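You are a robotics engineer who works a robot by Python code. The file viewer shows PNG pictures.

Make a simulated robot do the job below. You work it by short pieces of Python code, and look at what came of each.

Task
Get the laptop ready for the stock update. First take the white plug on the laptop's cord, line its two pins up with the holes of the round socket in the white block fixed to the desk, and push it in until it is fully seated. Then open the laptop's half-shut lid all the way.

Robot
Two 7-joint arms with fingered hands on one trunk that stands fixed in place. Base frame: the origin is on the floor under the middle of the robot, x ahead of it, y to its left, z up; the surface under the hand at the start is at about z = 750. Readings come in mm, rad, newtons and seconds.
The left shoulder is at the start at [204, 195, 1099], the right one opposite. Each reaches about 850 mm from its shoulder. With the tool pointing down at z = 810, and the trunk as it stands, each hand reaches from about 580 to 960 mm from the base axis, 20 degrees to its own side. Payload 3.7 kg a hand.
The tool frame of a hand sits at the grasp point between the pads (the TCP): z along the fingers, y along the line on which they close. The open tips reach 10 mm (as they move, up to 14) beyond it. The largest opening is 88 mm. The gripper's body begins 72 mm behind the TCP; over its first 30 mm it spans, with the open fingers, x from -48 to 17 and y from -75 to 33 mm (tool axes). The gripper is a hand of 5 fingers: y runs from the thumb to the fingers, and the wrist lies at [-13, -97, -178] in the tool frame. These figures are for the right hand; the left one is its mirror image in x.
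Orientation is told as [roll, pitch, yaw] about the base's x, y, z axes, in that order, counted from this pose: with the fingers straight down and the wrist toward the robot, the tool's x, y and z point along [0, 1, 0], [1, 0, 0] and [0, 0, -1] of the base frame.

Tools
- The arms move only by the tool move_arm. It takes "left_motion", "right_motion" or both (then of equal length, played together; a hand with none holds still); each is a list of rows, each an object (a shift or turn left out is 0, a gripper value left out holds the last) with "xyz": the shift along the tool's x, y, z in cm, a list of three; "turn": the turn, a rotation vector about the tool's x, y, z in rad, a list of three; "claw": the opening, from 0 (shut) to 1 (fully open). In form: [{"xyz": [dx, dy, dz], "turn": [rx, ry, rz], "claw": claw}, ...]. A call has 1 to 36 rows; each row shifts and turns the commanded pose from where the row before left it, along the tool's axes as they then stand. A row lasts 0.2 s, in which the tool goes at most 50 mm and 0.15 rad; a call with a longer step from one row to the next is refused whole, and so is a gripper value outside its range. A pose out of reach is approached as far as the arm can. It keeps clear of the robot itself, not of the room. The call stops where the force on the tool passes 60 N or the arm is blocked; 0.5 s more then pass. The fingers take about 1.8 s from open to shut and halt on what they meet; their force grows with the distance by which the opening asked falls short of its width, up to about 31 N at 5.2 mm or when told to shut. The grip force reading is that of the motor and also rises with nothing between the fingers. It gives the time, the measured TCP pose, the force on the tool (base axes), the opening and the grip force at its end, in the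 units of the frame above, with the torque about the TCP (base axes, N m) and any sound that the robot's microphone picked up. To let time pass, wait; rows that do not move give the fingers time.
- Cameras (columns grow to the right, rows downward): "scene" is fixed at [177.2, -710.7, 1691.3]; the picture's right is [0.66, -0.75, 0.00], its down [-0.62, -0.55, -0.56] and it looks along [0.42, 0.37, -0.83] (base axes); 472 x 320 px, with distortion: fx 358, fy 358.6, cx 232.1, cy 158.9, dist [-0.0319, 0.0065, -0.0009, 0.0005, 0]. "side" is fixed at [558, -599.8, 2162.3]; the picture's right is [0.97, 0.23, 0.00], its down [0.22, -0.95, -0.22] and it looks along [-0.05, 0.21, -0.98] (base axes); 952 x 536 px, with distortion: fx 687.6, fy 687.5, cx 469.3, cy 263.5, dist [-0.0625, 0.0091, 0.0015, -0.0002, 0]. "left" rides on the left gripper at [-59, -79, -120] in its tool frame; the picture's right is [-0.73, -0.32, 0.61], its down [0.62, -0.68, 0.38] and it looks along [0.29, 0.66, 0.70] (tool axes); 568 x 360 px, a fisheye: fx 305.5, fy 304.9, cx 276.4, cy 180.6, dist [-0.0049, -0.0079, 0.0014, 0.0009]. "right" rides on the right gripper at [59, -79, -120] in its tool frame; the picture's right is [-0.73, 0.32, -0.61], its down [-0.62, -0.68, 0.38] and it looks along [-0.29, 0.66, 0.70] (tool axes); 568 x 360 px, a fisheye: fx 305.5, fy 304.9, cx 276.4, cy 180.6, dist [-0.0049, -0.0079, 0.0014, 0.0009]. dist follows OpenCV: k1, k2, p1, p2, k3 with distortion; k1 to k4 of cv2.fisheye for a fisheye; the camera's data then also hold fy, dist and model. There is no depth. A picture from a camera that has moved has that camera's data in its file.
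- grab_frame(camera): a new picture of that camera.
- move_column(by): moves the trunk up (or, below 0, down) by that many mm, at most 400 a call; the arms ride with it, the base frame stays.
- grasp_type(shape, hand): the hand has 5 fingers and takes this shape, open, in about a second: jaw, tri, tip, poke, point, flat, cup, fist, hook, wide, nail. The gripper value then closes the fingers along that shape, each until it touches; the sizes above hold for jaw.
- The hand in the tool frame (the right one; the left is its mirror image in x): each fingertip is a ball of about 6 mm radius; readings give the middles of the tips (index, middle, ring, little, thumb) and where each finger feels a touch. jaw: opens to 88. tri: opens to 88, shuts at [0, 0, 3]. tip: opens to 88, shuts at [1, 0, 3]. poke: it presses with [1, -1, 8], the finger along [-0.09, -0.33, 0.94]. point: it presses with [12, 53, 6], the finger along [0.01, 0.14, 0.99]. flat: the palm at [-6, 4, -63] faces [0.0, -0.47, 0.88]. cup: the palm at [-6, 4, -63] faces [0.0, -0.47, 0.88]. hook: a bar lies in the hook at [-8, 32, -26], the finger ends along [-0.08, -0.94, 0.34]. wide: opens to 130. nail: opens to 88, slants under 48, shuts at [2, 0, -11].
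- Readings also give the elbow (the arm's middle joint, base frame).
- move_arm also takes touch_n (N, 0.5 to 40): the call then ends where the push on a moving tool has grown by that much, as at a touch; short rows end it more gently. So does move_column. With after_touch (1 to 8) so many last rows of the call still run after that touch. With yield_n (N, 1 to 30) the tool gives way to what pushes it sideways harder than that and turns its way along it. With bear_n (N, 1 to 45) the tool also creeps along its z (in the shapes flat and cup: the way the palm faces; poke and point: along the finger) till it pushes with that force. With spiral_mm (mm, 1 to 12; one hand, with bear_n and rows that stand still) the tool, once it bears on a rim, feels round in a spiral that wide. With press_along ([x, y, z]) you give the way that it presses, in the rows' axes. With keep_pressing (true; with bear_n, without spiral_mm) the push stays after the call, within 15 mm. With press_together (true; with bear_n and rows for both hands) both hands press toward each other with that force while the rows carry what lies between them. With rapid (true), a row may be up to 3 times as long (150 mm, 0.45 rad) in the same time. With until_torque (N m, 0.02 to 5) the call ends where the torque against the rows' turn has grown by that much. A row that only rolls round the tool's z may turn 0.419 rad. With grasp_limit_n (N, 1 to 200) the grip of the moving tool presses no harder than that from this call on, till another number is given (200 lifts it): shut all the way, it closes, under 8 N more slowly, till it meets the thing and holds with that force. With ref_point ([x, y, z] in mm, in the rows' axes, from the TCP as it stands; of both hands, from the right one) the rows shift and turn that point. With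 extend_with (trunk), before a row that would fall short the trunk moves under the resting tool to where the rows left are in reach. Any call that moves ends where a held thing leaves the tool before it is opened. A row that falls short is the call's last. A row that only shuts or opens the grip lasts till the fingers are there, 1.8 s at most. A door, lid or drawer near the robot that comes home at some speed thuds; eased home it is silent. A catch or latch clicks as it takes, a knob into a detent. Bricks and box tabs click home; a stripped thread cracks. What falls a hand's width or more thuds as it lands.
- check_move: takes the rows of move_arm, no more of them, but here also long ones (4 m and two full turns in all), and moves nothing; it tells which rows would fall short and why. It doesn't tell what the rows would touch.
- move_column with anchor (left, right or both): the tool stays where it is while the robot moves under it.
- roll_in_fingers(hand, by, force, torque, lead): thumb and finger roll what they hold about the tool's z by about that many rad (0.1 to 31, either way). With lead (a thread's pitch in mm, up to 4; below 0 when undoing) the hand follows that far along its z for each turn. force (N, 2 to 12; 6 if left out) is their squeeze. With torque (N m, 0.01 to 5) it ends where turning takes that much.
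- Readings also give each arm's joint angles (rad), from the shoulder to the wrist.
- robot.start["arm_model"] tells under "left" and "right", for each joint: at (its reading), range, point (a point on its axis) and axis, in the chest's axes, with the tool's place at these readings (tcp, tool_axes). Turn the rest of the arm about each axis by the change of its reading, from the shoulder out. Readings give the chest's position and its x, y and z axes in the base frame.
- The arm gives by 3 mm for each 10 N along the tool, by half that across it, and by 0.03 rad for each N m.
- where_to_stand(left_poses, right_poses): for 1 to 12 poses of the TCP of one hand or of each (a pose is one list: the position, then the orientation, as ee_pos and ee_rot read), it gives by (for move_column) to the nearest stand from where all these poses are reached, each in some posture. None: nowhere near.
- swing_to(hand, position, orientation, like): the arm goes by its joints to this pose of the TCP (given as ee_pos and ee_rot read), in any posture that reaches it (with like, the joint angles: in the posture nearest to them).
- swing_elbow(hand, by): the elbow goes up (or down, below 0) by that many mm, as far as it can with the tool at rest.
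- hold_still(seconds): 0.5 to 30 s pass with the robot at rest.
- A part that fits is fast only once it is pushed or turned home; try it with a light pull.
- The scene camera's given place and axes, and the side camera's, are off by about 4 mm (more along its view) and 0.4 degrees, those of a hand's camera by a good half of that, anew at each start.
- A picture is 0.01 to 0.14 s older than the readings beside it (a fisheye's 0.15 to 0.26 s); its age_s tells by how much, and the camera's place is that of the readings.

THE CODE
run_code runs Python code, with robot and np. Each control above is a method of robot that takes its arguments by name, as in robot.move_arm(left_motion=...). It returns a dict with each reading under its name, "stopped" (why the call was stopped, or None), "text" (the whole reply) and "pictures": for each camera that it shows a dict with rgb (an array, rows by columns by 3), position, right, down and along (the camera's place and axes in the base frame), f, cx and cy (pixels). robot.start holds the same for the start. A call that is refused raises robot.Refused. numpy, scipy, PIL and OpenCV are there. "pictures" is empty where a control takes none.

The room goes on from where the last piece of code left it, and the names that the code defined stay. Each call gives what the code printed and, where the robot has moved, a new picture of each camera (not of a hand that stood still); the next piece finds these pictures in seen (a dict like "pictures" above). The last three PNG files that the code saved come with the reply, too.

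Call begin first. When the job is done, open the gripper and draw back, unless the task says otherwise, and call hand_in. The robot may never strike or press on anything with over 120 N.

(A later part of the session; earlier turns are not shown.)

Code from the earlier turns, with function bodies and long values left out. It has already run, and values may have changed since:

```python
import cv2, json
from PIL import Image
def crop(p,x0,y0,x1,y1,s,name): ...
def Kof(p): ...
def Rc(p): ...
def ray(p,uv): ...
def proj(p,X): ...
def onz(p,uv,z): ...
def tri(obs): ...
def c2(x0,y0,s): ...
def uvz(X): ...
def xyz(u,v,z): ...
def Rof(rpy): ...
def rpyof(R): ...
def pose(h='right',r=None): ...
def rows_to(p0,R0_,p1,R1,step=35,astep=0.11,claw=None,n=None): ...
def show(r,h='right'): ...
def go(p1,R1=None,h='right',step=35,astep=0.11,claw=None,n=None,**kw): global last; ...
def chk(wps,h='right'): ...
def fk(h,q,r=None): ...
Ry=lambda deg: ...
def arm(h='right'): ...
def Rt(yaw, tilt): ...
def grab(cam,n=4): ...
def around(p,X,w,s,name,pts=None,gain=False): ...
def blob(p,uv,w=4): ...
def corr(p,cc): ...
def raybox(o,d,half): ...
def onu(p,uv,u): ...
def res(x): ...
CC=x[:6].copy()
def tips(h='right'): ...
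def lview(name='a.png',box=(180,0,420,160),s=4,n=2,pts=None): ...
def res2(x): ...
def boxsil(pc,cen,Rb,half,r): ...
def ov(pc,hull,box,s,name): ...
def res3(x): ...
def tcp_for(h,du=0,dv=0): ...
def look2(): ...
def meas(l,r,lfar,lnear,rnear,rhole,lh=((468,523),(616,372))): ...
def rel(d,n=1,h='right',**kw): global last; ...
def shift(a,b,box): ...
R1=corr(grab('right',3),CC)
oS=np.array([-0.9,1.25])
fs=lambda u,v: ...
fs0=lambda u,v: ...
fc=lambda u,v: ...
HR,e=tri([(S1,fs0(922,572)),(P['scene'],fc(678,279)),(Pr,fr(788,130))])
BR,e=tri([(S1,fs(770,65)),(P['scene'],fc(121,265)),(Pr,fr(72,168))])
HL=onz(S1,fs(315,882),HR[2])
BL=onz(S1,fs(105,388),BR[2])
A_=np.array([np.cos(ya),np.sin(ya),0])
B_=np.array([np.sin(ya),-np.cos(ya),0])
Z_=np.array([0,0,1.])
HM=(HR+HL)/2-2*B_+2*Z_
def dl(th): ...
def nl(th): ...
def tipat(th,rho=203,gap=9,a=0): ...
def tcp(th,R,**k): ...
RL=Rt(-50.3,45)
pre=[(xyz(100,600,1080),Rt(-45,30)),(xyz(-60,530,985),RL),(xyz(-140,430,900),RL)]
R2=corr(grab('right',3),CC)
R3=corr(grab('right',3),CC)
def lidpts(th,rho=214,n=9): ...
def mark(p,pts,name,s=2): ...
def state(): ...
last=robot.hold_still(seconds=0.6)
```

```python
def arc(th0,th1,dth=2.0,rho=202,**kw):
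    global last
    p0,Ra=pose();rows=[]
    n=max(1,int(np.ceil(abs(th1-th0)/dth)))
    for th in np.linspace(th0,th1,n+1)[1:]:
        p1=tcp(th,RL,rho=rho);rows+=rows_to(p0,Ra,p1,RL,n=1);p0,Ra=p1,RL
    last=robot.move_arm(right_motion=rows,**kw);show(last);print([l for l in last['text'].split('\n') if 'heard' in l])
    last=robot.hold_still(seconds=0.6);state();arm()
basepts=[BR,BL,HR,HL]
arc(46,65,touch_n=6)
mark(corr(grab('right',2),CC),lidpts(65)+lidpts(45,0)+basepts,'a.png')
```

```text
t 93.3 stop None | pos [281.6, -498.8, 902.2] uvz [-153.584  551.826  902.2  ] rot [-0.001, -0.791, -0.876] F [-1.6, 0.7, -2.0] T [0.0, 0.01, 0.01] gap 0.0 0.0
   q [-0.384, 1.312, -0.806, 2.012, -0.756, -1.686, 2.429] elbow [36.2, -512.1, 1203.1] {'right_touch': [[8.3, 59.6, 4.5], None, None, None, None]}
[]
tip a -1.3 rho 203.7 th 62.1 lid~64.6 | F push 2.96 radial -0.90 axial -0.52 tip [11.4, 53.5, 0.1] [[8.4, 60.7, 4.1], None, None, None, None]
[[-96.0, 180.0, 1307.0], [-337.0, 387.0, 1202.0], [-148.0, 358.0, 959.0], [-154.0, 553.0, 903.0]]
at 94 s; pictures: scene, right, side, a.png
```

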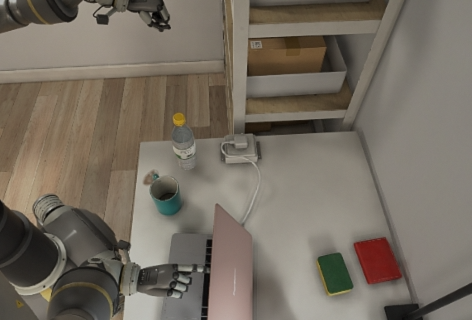

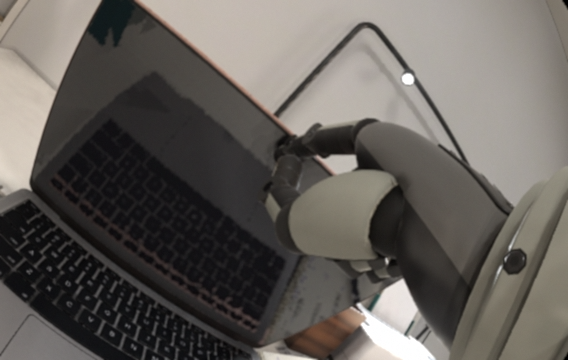

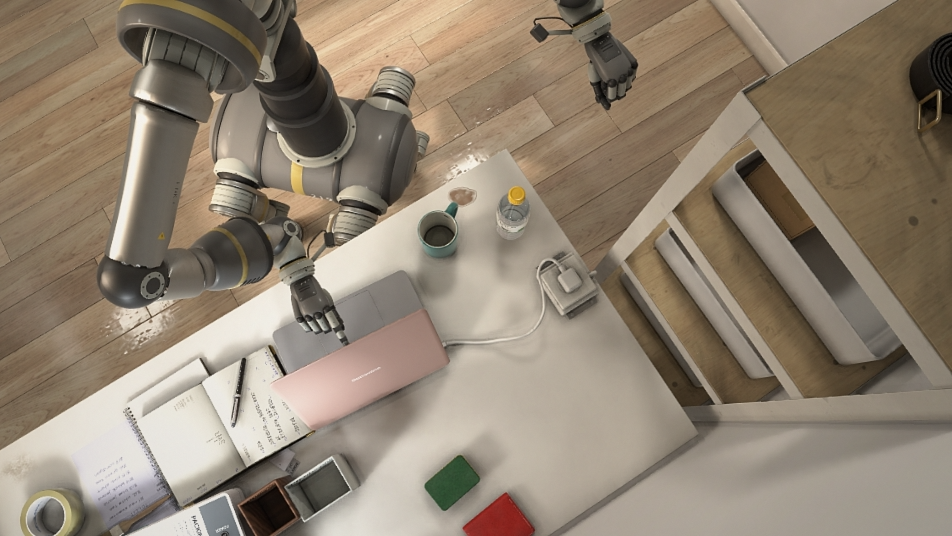

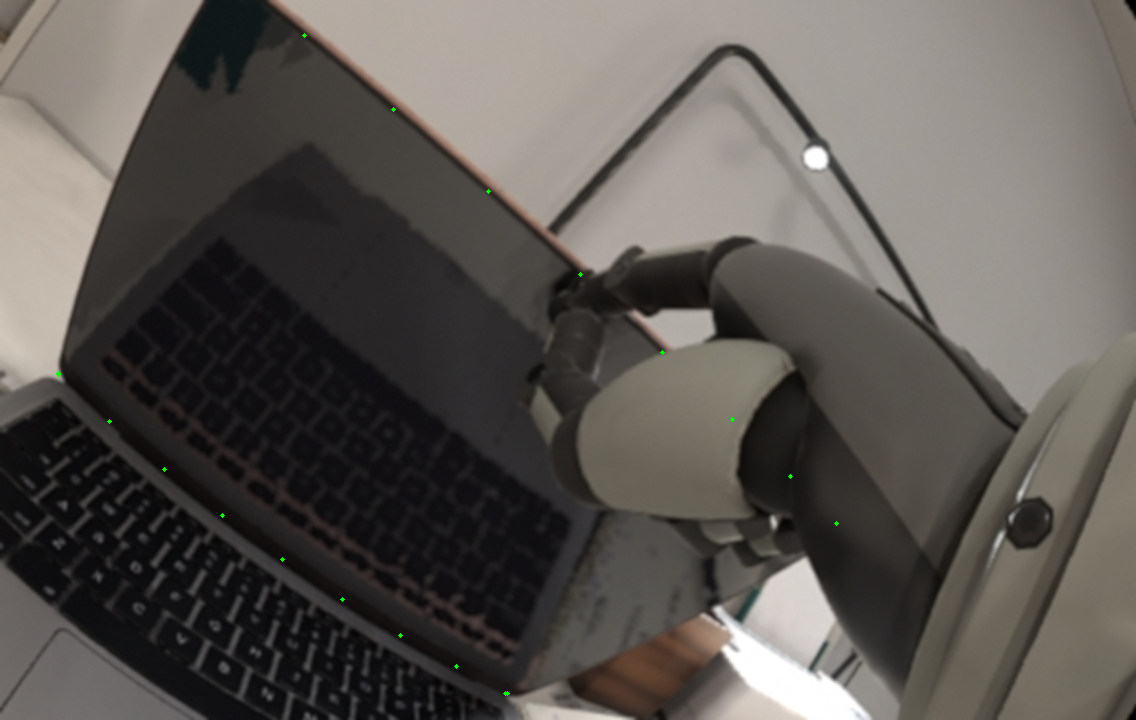

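```python
arc(65,82,rho=200,touch_n=4)
arc(82,100,rho=200,touch_n=4)
mark(corr(grab('right',2),CC),lidpts(100)+lidpts(45,0)+basepts,'a.png')
def sidecheck(th,name='b.png'):
    p=grab('side',2);x0,y0,s=240,250,4
    im=cv2.resize(p['rgb'][y0:y0+250,x0:x0+270],None,fx=s,fy=s,interpolation=cv2.INTER_CUBIC)
    for q in proj(p,basepts+lidpts(th))+oS: cv2.circle(im,(int((q[0]-x0+.5)*s),int((q[1]-y0+.5)*s)),3,(0,255,0),-1)
    Image.fromarray(im).save(name);return p
sidecheck(100)
```

```text
t 96.8 stop None | pos [320.6, -542.3, 920.3] uvz [-156.766  610.162  920.3  ] rot [-0.004, -0.785, -0.874] F [-0.7, 1.2, -1.0] T [-0.06, -0.02, 0.03] gap 80.6 0.0
   q [-0.347, 1.405, -0.745, 1.95, -0.646, -1.55, 2.461] elbow [53.7, -516.1, 1229.9] {'right_touch': [[9.6, 56.6, 3.9], None, None, None, None]}
[]
tip a 2.2 rho 200.4 th 79.4 lid~81.9 | F push 2.40 radial -0.78 axial -0.03 tip [12.5, 53.1, 0.6] [[9.3, 57.8, 4.2], None, None, None, None]
[[-96.0, 180.0, 1307.0], [-331.0, 405.0, 1229.0], [-153.0, 416.0, 978.0], [-158.0, 611.0, 920.0]]
t 100.5 stop None | pos [359.5, -593.6, 922.6] uvz [-165.534  673.943  922.6  ] rot [-0.003, -0.785, -0.875] F [-0.9, 1.0, -0.1] T [-0.03, -0.05, 0.02] gap 0.0 0.1
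   q [-0.281, 1.408, -0.696, 1.792, -0.604, -1.365, 2.464] elbow [58.3, -519.7, 1231.0] {'right_touch': [[8.3, 59.2, 3.3], None, None, None, None]}
[]
tip a -2.0 rho 203.0 th 97.9 lid~100.5 | F push 0.53 radial -0.16 axial -0.24 tip [11.3, 54.6, -0.5] [[9.0, 59.1, 3.9], None, None, None, None]
[[-96.0, 180.0, 1307.0], [-327.0, 410.0, 1231.0], [-160.0, 478.0, 980.0], [-166.0, 672.0, 922.0]]
at 101 s; pictures: scene, right, side, a.png, b.png
```

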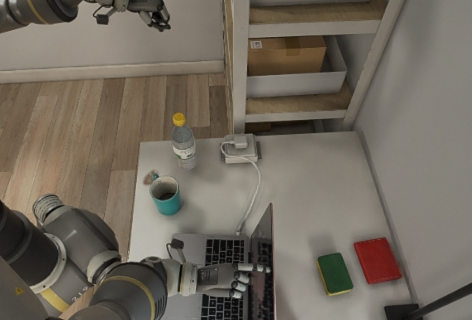

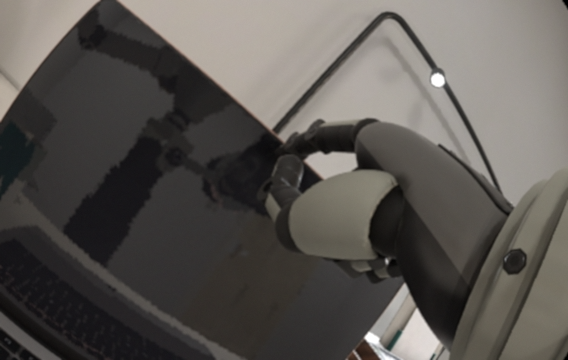

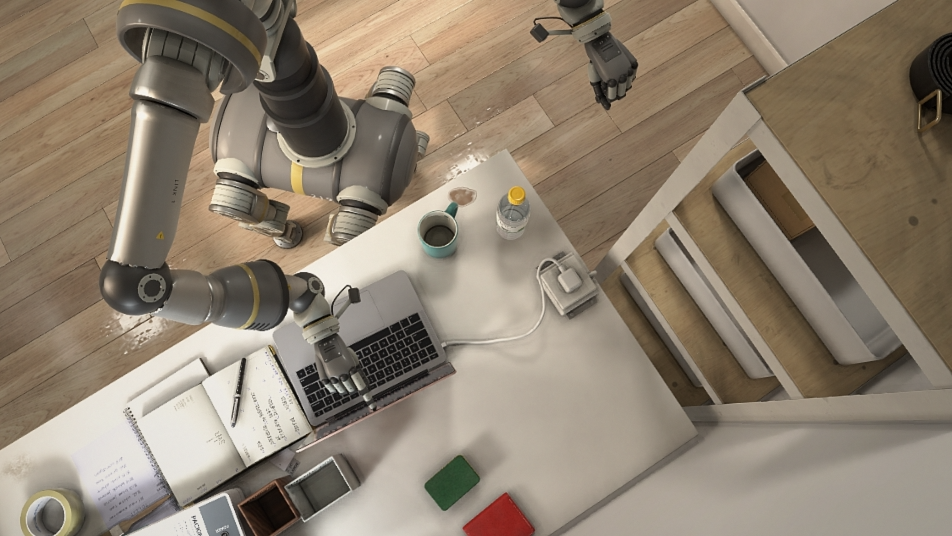

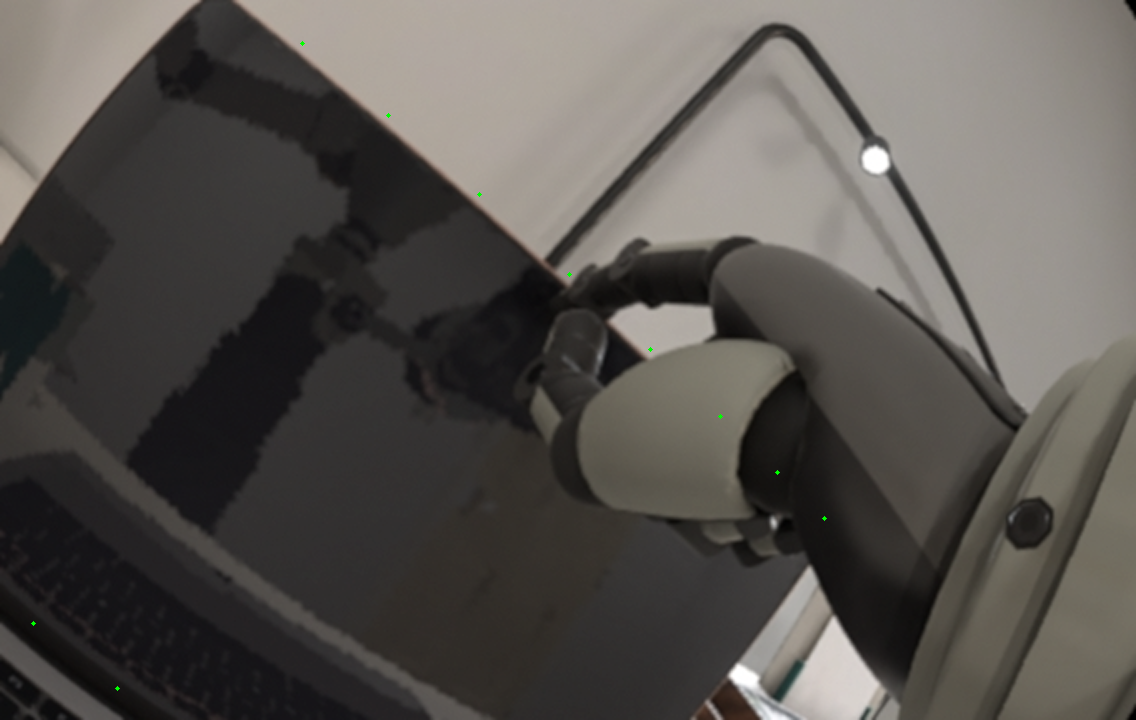

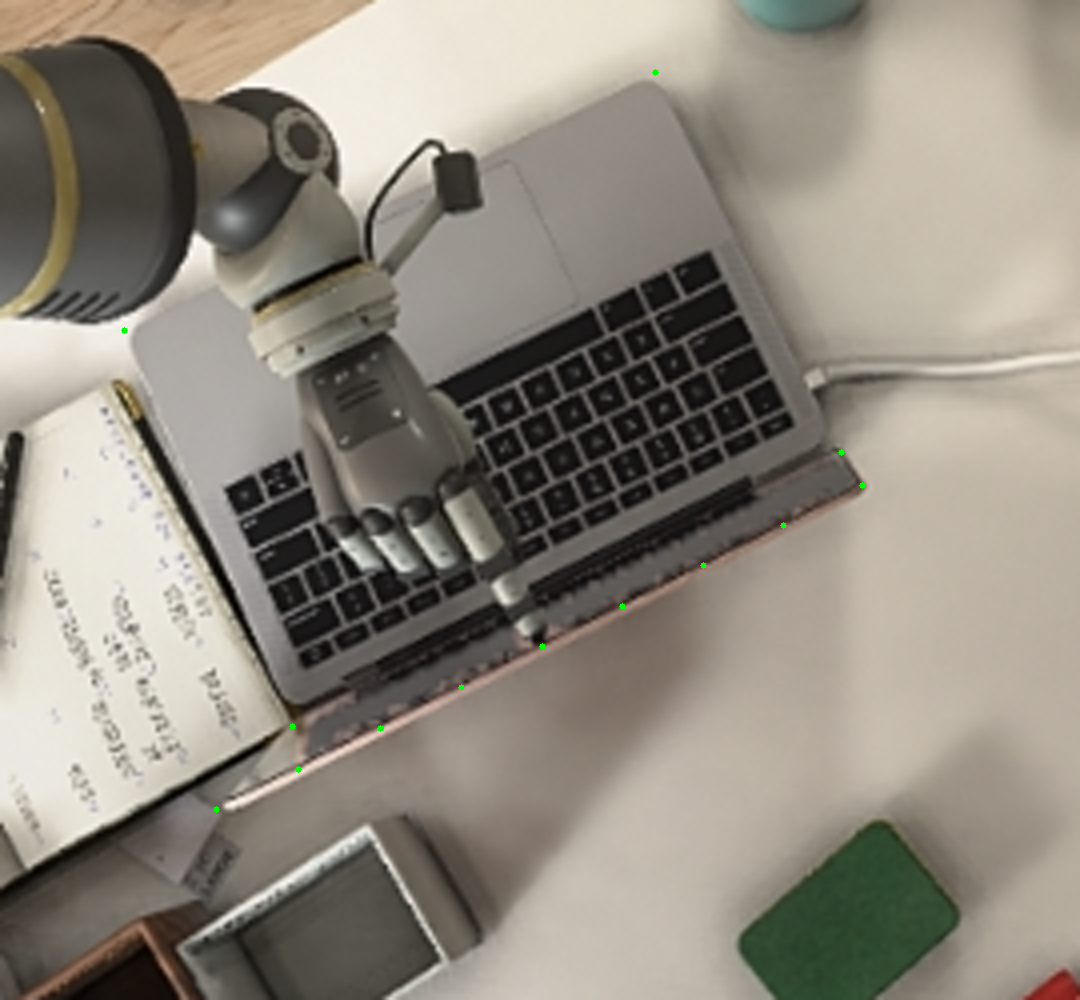

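```python
SDn=seen['side'];fb=lambda u,v:np.array(c2(240,250,4)(u,v))-oS
def lap(X): w=X-HM;return np.array([w@A_,w@B_,w@Z_]).round(1)
for top,bot in(((372,823),(408,815)),((447,957),(481,938))):
    b0=onz(SDn,fb(*bot),750);zs=np.arange(760,900);ds=[np.linalg.norm((onz(SDn,fb(*top),z)-b0)[:2]) for z in zs];z=zs[np.argmin(ds)]
    X=onz(SDn,fb(*top),z);w=lap(X);print(z,min(ds),w,'lid would touch at',180-np.degrees(np.arctan2(w[2],w[1])))
    print('other corner',lap(onz(SDn,fb(180,948),z)))
crop(R2,200,270,400,360,5,'a.png')
X,e=tri([(SDn,fb(372,823)),(R2,(272,299))]);print(lap(X),e)
```

```text
842 0.6231403045780574 [-120.1   66.1   81.6] lid would touch at 129.0091684335929
other corner [-223.6   77.8   81.6]
850 0.3912699589835749 [-112.5  136.2   89.6] lid would touch at 146.66083793049313
other corner [-221.5   78.    89.6]
[-106.5   71.6  105.3] [10.0, 10.0]
at 101 s; pictures: a.png
```

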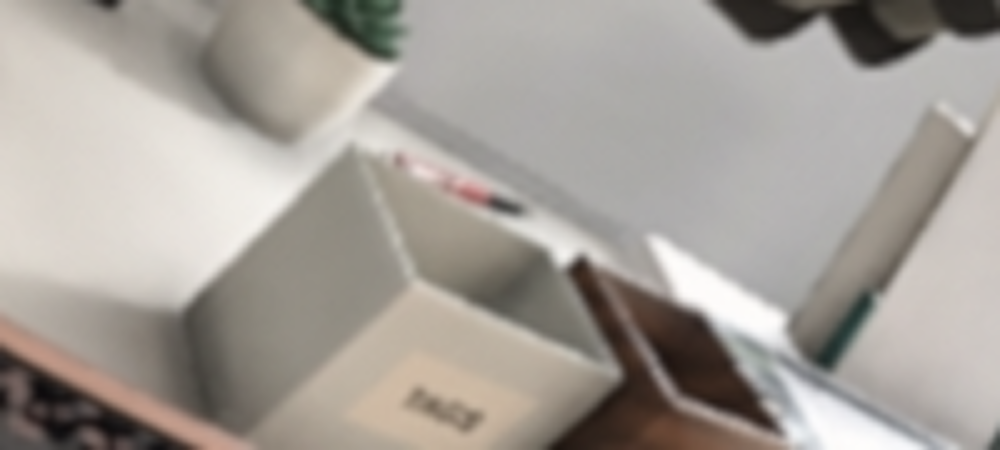

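```python
f2=c2(200,270,5)
for s_,r_ in(((372,823),(415,278)),((447,957),(355,147)),((180,948),(622,375))):
    X,e=tri([(SDn,fb(*s_)),(R2,f2(*r_))]);w=lap(X);print(w,e,'touch at',180-np.degrees(np.arctan2(w[2],w[1])))
arc(100,112,rho=196,dth=1.5,touch_n=2.5)
sidecheck(112)
```

```text
[-127.1   61.8   81. ] [7.9, 7.9] touch at 127.34229030628612
[-121.2  132.8   79.7] [7.6, 7.6] touch at 149.02989912297255
[-230.2   72.8   80.4] [7.8, 7.8] touch at 132.15997885121527
t 103.2 stop None | pos [381.5, -621.1, 907.5] uvz [-169.423  708.945  907.5  ] rot [-0.003, -0.785, -0.875] F [-0.4, 1.2, 0.2] T [-0.02, -0.03, 0.02] gap 80.6 0.1
   q [-0.206, 1.33, -0.675, 1.63, -0.634, -1.223, 2.438] elbow [61.3, -512.2, 1204.7] {'right_touch': [[9.6, 57.3, 5.2], None, None, None, None]}
[]
tip a -2.2 rho 195.7 th 108.3 lid~110.9 | F push 1.02 radial -0.08 axial -0.10 tip [11.6, 52.9, -1.5] [[8.3, 58.9, 4.8], None, None, None, None]
[[-96.0, 180.0, 1307.0], [-322.0, 405.0, 1207.0], [-164.0, 515.0, 966.0], [-169.0, 710.0, 909.0]]
at 104 s; pictures: scene, right, side, b.png
```

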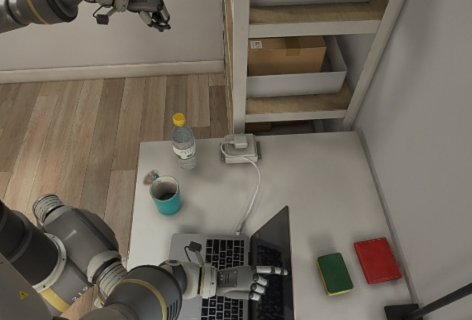

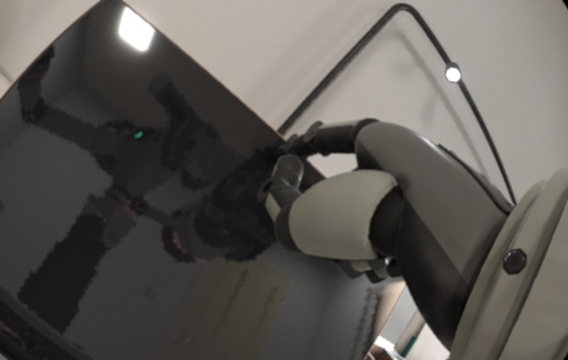

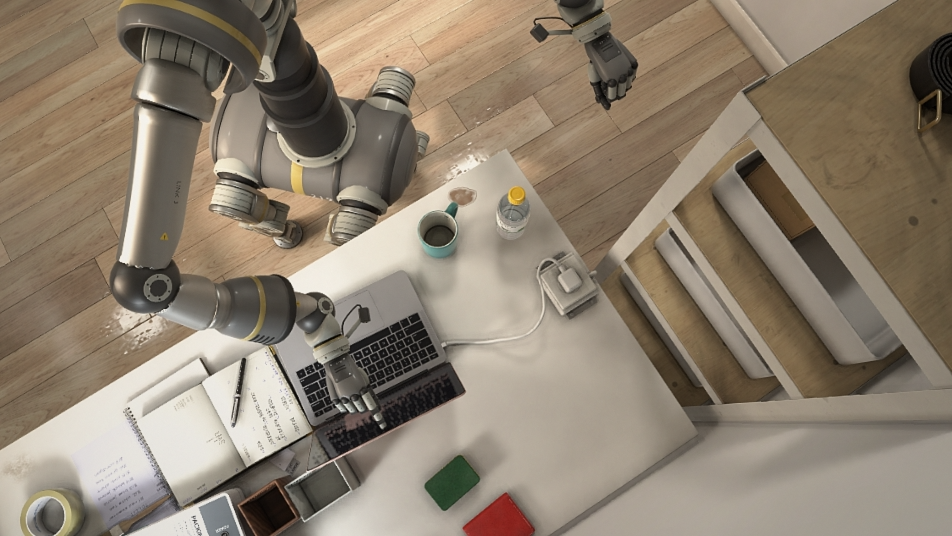

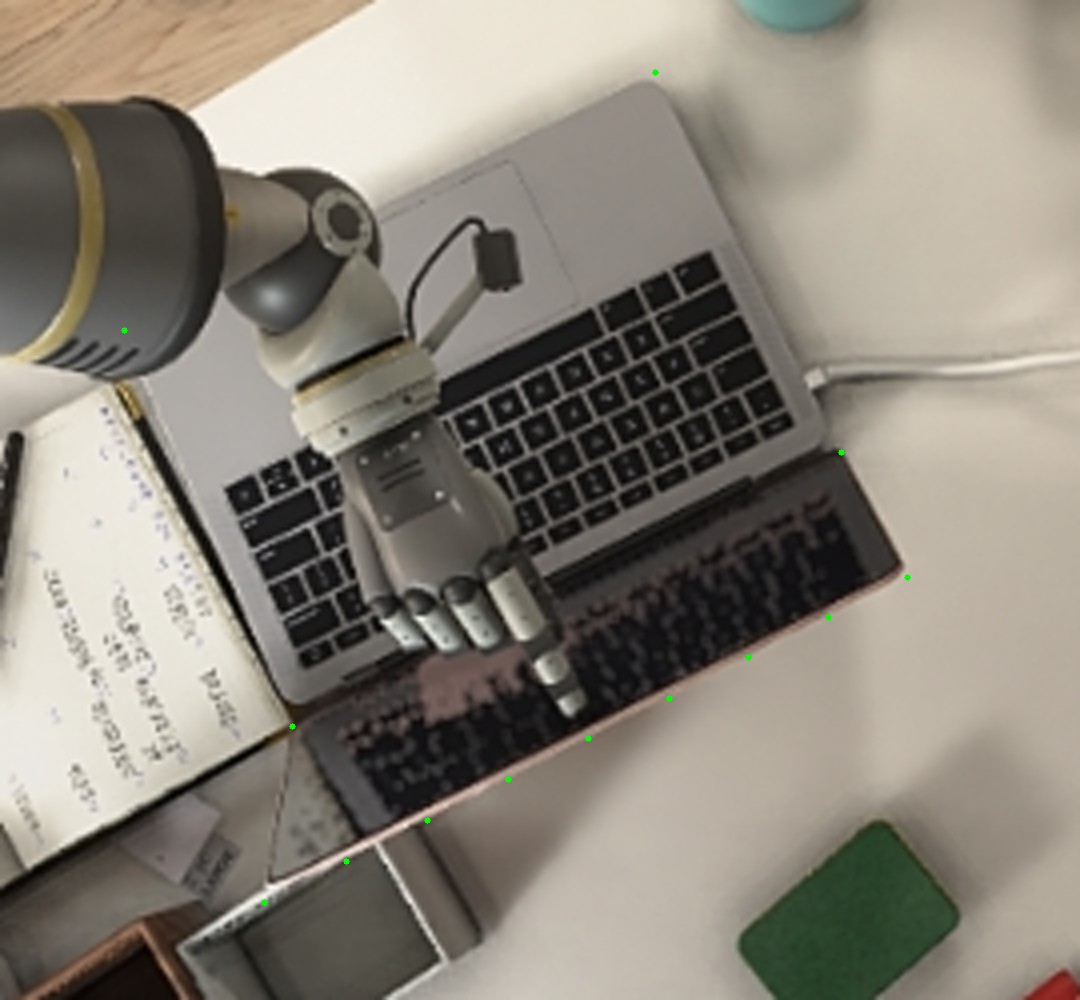

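```python
SD0=grab('side',3);SC0=grab('scene',3)
th=112
def step(dth,**kw):
    global th
    arc(th,th+dth,rho=196,dth=0.8,**kw);th+=dth
    sd=grab('side',2);sc=grab('scene',2)
    print('   th',th,'base shift side',shift(SD0,sd,(370,262,425,315)),'scene',shift(SC0,sc,(162,226,190,250)),'box',shift(SD0,sd,(320,485,365,510)))
    return np.array(last['right_mean force'])@nl(th)
for i in range(4):
    f=step(3,touch_n=2.5)
    if f>2.5 or last['stopped']: break
sidecheck(th)
```

```text
t 105.0 stop None | pos [391.2, -629.2, 905.5] uvz [-168.291  721.532  905.5  ] rot [0.01, -0.785, -0.886] F [-1.7, 0.3, 0.0] T [0.0, -0.06, -0.03] gap 0.0 0.0
   q [-0.176, 1.306, -0.667, 1.578, -0.644, -1.178, 2.436] elbow [61.5, -512.3, 1198.2] {'right_touch': [[9.0, 57.8, 3.9], None, None, None, None]}
[]
tip a -1.2 rho 197.2 th 111.8 lid~114.4 | F push 0.67 radial -0.37 axial 0.07 tip [10.8, 52.2, -1.4] None
[[-96.0, 180.0, 1307.0], [-319.0, 405.0, 1200.0], [-164.0, 527.0, 963.0], [-169.0, 722.0, 905.0]]
   th 115 base shift side (0.9920907741283872, array([ 0.119, -0.042], dtype=float32)) scene (0.9189991389678797, array([-0.11 , -0.017], dtype=float32)) box (0.999582878785604, array([-0.02,  0.  ], dtype=float32))
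t 106.9 stop None | pos [396.4, -636.6, 900.6] uvz [-169.847  730.441  900.6  ] rot [-0.002, -0.786, -0.876] F [-0.4, 0.7, 0.7] T [-0.05, -0.02, 0.03] gap 80.6 0.1
   q [-0.154, 1.281, -0.667, 1.531, -0.66, -1.143, 2.426] elbow [60.7, -509.9, 1189.6] {'right_touch': [[7.5, 58.0, 4.4], None, None, None, None]}
[]
tip a -0.8 rho 194.9 th 115.0 lid~117.6 | F push 0.55 radial 0.36 axial 0.18 tip [11.7, 51.4, -0.3] [[7.6, 58.3, 3.7], None, None, None, None]
[[-96.0, 180.0, 1307.0], [-317.0, 403.0, 1192.0], [-165.0, 535.0, 957.0], [-171.0, 730.0, 900.0]]
   th 118 base shift side (0.9988415163187139, array([0.014, 0.018], dtype=float32)) scene (0.9207122405966089, array([-0.094, -0.028], dtype=float32)) box (0.9995429471110445, array([-0.003,  0.011], dtype=float32))
t 108.8 stop None | pos [402.3, -643.4, 896.9] uvz [-170.483  739.422  896.9  ] rot [-0.002, -0.786, -0.876] F [0.1, 0.2, 0.9] T [0.01, -0.03, 0.02] gap 0.1 0.0
   q [-0.129, 1.257, -0.665, 1.484, -0.674, -1.108, 2.423] elbow [66.1, -509.1, 1184.0] {'right_touch': [[9.8, 55.5, 4.6], None, None, None, None]}
[]
tip a -0.7 rho 196.9 th 118.3 lid~120.9 | F push 0.13 radial 0.00 axial 0.59 tip [11.6, 53.2, 0.7] None
[[-96.0, 180.0, 1307.0], [-313.0, 403.0, 1185.0], [-166.0, 544.0, 953.0], [-172.0, 739.0, 896.0]]
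   th 121 base shift side (0.9985862691380022, array([0.028, 0.009], dtype=float32)) scene (0.9203236414553542, array([-0.078, -0.013], dtype=float32)) box (0.9824326581736615, array([-0.001,  0.092], dtype=float32))
t 110.5 stop None | pos [406.3, -650.0, 891.0] uvz [-172.322  746.917  891.   ] rot [-0.002, -0.788, -0.877] F [-0.9, 1.1, 1.1] T [-0.03, -0.02, 0.02] gap 80.5 0.0
   q [-0.099, 1.227, -0.663, 1.429, -0.693, -1.068, 2.421] elbow [65.5, -502.8, 1175.4] {'right_touch': [[9.8, 55.4, 5.3], None, None, None, None]}
[]
tip a -0.8 rho 195.6 th 120.7 lid~123.4 | F push 0.51 radial -0.05 axial -0.12 tip [12.5, 53.0, -0.5] None
[[-96.0, 180.0, 1307.0], [-309.0, 402.0, 1176.0], [-166.0, 554.0, 948.0], [-172.0, 749.0, 891.0]]
   th 124 base shift side (0.998508785067643, array([ 0.013, -0.02 ], dtype=float32)) scene (0.9254116387417605, array([-0.103, -0.013], dtype=float32)) box (0.9392988221851265, array([-0.006,  0.113], dtype=float32))
at 111 s; pictures: scene, right, side, b.png
```

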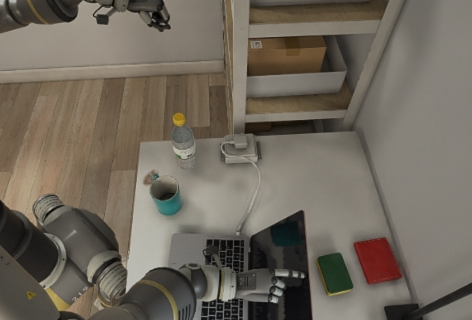

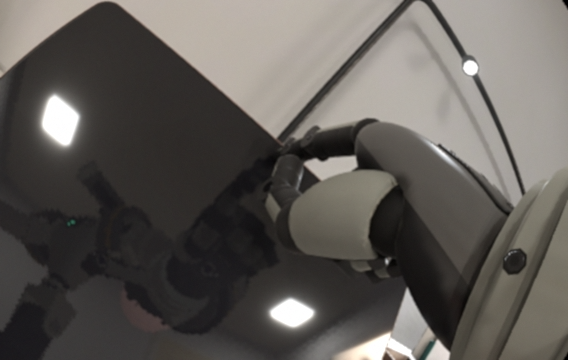

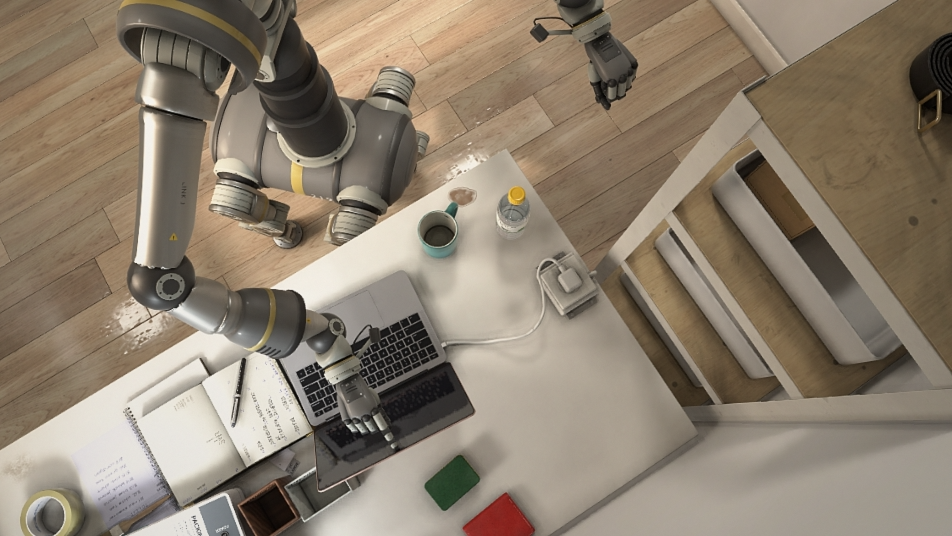

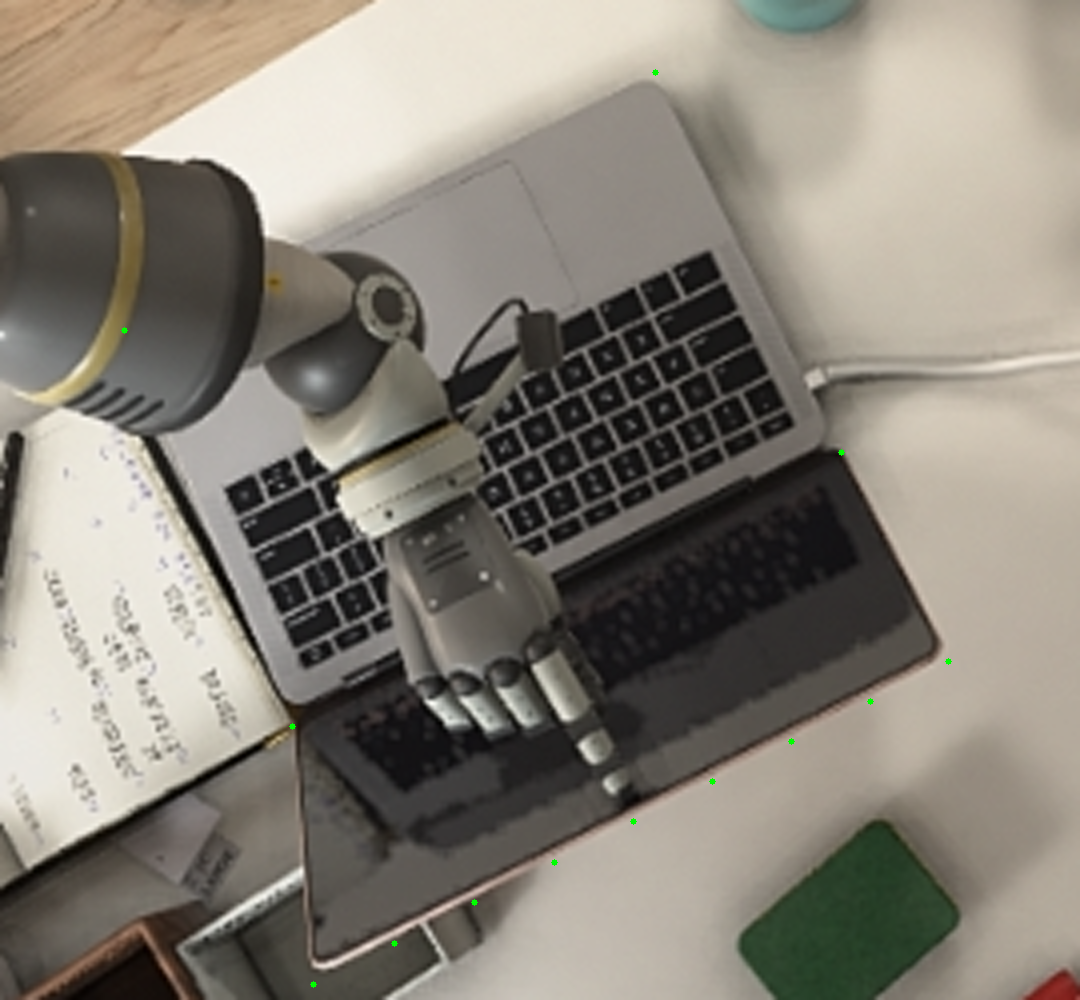

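```python
def step(dth,**kw):
    global th
    arc(th,th+dth,rho=195,dth=0.5,**kw);st=last['stopped'];th+=dth
    sd=grab('side',2);sc=grab('scene',2)
    b1=shift(SD0,sd,(370,262,425,315));b2=shift(SD0,sd,(296,502,334,526));b3=shift(SC0,sc,(162,226,190,250))
    print('   th',th,'base shift side',b1,'scene',b3,'box',b2)
    return np.array(last['right_mean force'])@nl(th),np.linalg.norm(b1[1]),np.linalg.norm(b2[1])
for i in range(3):
    f,sb,sx=step(2,touch_n=2.5)
    if f>1.8 or sb>0.4 or sx>0.4: break
sidecheck(th)
```

```text
t 112.3 stop None | pos [413.0, -655.1, 886.5] uvz [-171.191  755.261  886.5  ] rot [-0.003, -0.787, -0.884] F [-1.0, 1.6, 0.5] T [-0.04, -0.03, 0.0] gap 0.0 0.1
   q [-0.073, 1.201, -0.663, 1.388, -0.702, -1.045, 2.41] elbow [66.5, -500.5, 1167.5] {'right_touch': [[11.9, 54.2, 4.6], None, None, None, None]}
[]
tip a -0.9 rho 195.8 th 123.5 lid~126.2 | F push 0.66 radial -0.17 axial -0.14 tip [10.6, 52.3, -0.2] [[11.4, 52.7, 4.0], None, None, None, None]
[[-96.0, 180.0, 1307.0], [-305.0, 401.0, 1168.0], [-165.0, 560.0, 943.0], [-172.0, 755.0, 886.0]]
   th 126 base shift side (0.998557484477655, array([ 0.014, -0.022], dtype=float32)) scene (0.9197758205760052, array([-0.102, -0.012], dtype=float32)) box (0.9454884716715679, array([0.264, 0.393], dtype=float32))
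at 113 s; pictures: scene, right, side, b.png
```

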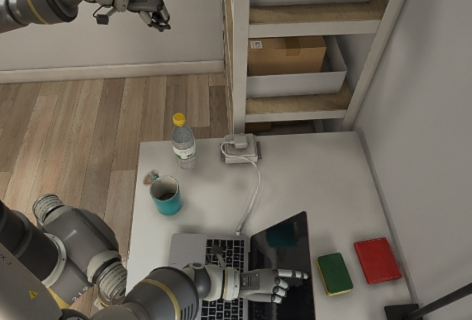

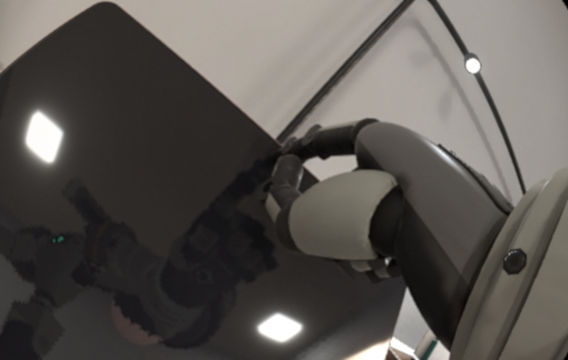

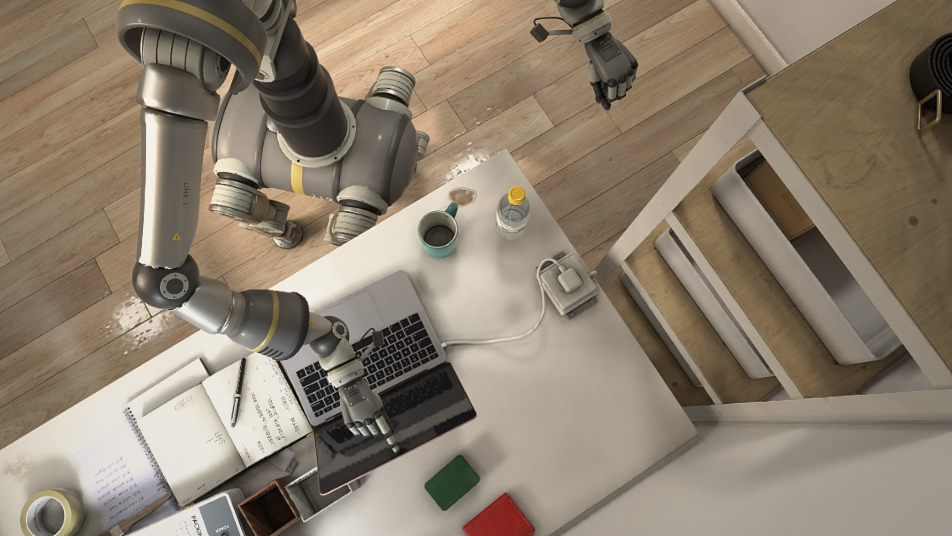

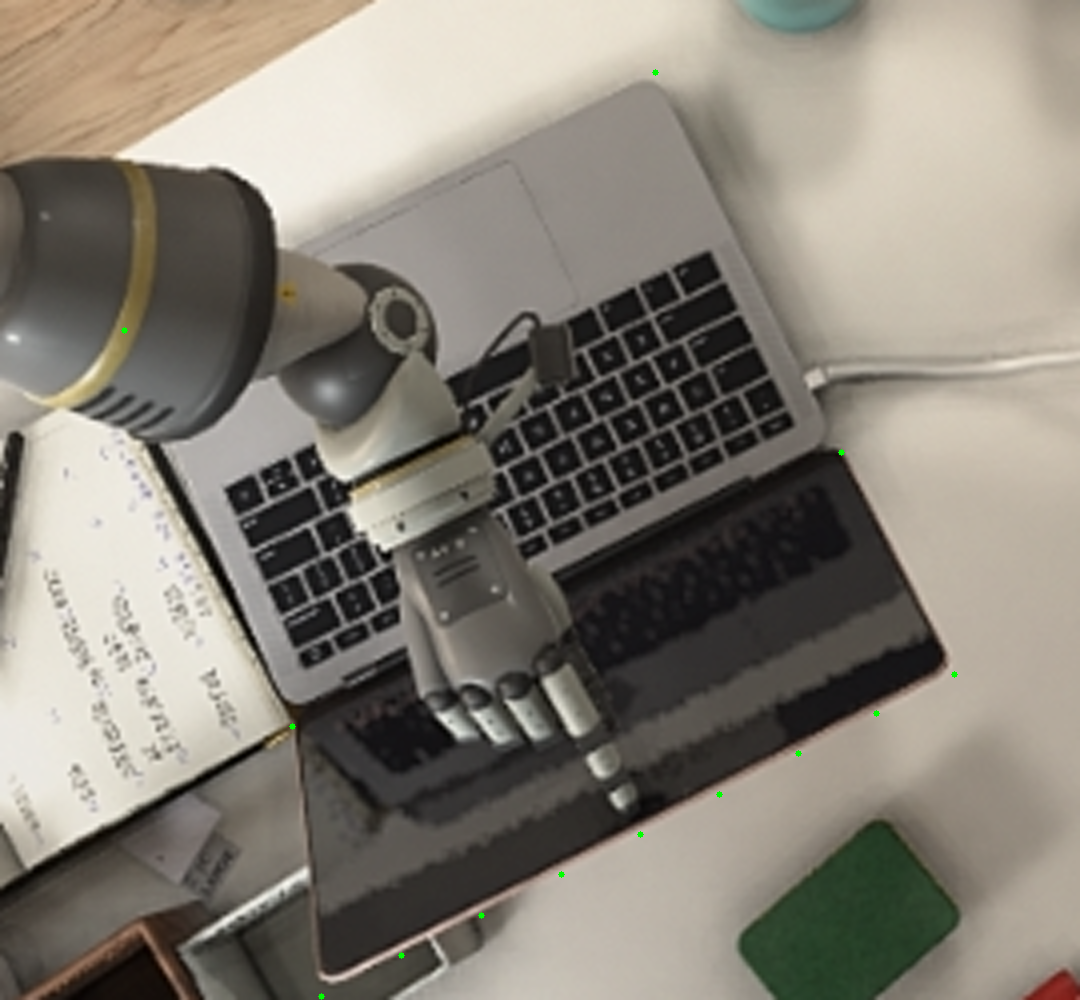

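```python
sd=grab('side',4)
def two(p,q,box,s,name):
    x0,y0,x1,y1=box
    Image.fromarray(np.vstack([cv2.resize(r['rgb'][y0:y1,x0:x1],None,fx=s,fy=s,interpolation=cv2.INTER_CUBIC) for r in(p,q)])).save(name)
two(SDn,sd,(230,445,380,536),6,'a.png')
crop(R1,280,240,480,360,5,'b.png')
crop(R2,180,220,440,360,4,'c.png')
```

```text
at 113 s; pictures: a.png, b.png, c.png
```

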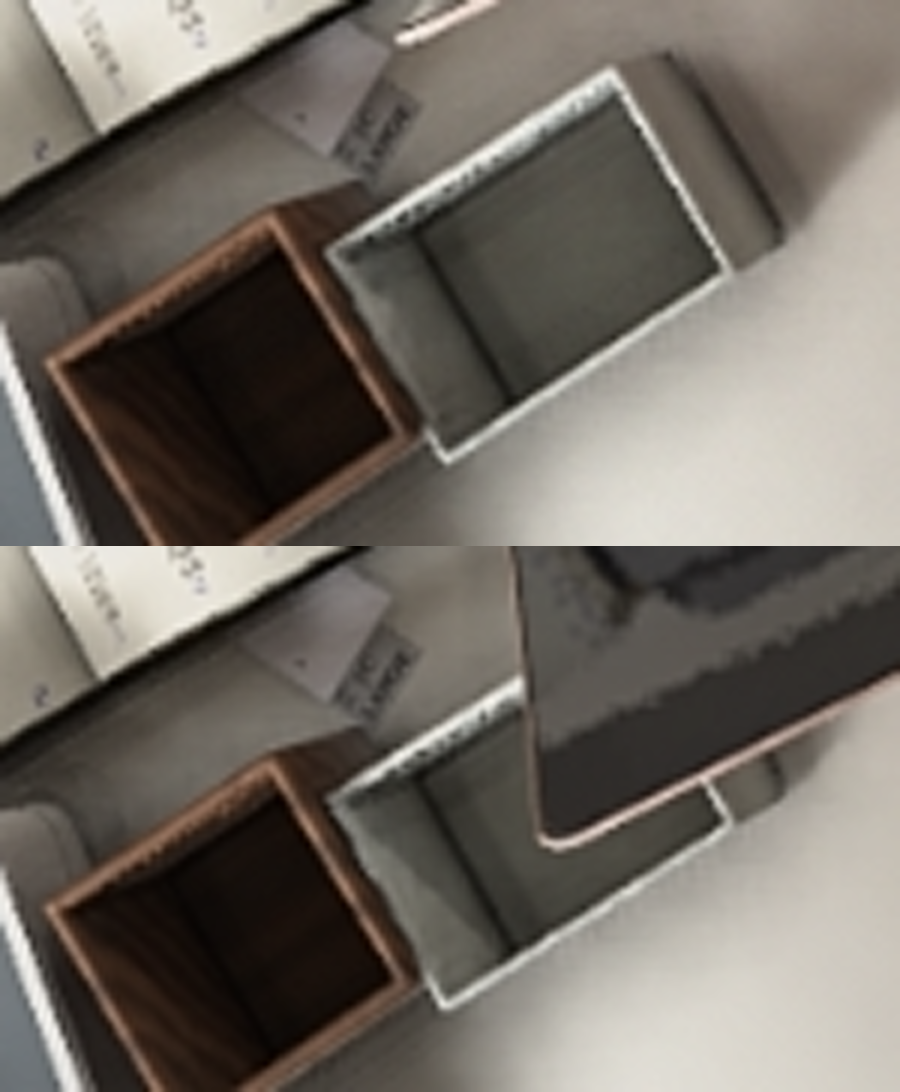

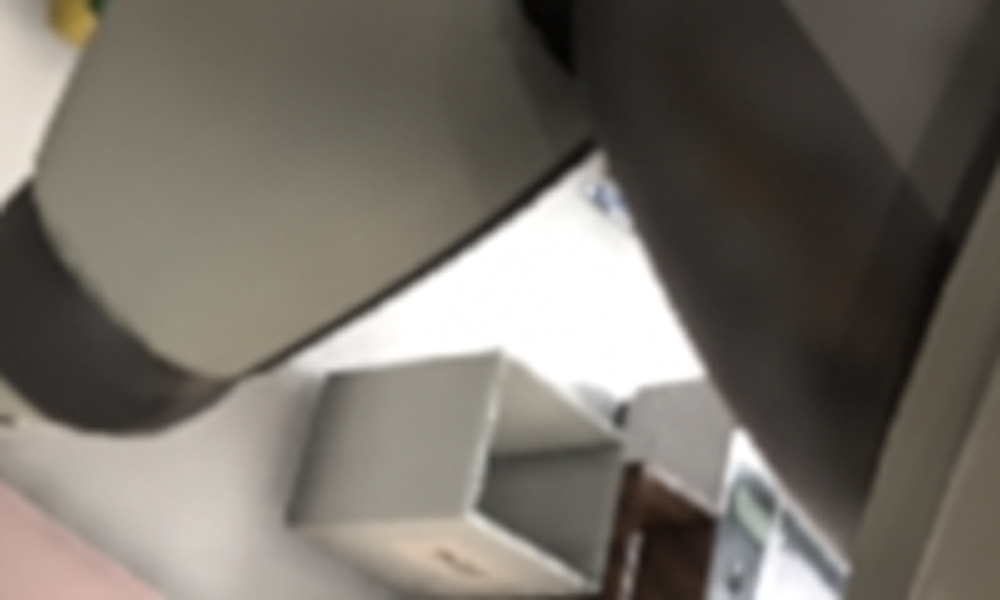

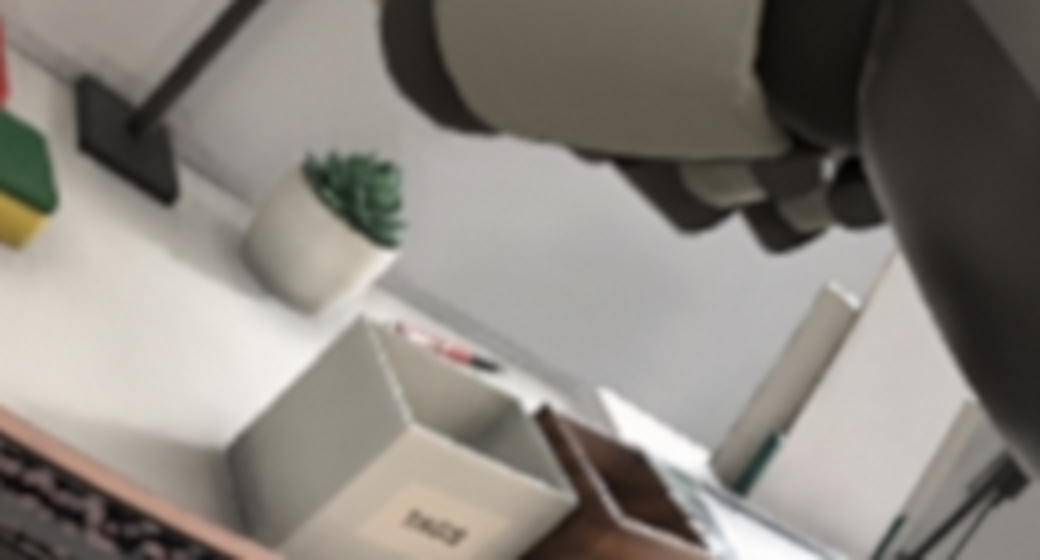

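```python
for i in range(2):
    f,sb,sx=step(2,touch_n=2.5)
    if f>2.2 or sb>0.4: break
sd=sidecheck(th)
two(SDn,sd,(230,445,380,536),6,'a.png')
```

```text
t 114.1 stop None | pos [413.8, -657.7, 882.3] uvz [-172.463  757.665  882.3  ] rot [-0.002, -0.788, -0.876] F [-0.5, 0.6, 0.3] T [-0.02, -0.07, 0.01] gap 80.7 0.1
   q [-0.065, 1.189, -0.665, 1.356, -0.724, -1.023, 2.426] elbow [68.9, -496.3, 1165.5] {'right_touch': [[10.7, 55.3, 4.8], None, None, None, None]}
[]
tip a -0.6 rho 193.8 th 125.1 lid~127.8 | F push 0.82 radial -0.14 axial -0.12 tip [11.9, 53.0, 1.1] [[11.8, 52.7, 5.1], None, None, None, None]
[[-96.0, 180.0, 1307.0], [-303.0, 400.0, 1164.0], [-168.0, 563.0, 939.0], [-174.0, 758.0, 883.0]]
   th 128 base shift side (0.9983108007985448, array([ 0.005, -0.013], dtype=float32)) scene (0.9211450764817427, array([-0.059, -0.004], dtype=float32)) box (0.9275182262736686, array([0.446, 1.059], dtype=float32))
t 115.9 stop None | pos [419.1, -663.4, 877.4] uvz [-172.746  765.443  877.4  ] rot [0.006, -0.784, -0.881] F [-0.5, 0.7, 0.6] T [-0.02, -0.03, 0.01] gap 80.8 0.0
   q [-0.04, 1.168, -0.665, 1.312, -0.74, -0.988, 2.433] elbow [72.8, -492.9, 1157.6] {'right_touch': [[11.2, 53.8, 3.8], None, None, None, None]}
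[]
tip a 0.2 rho 195.2 th 127.4 lid~130.0 | F push 0.73 radial 0.22 axial -0.45 tip [12.5, 53.0, -0.5] [[12.1, 52.8, 5.4], None, None, None, None]
[[-96.0, 180.0, 1307.0], [-299.0, 401.0, 1158.0], [-169.0, 571.0, 936.0], [-174.0, 766.0, 879.0]]
   th 130 base shift side (0.9983123503402995, array([ 0.004, -0.013], dtype=float32)) scene (0.92084884617249, array([-0.071, -0.022], dtype=float32)) box (0.9004518250143934, array([1.022, 2.081], dtype=float32))
at 117 s; pictures: scene, right, side, b.png, a.png
```

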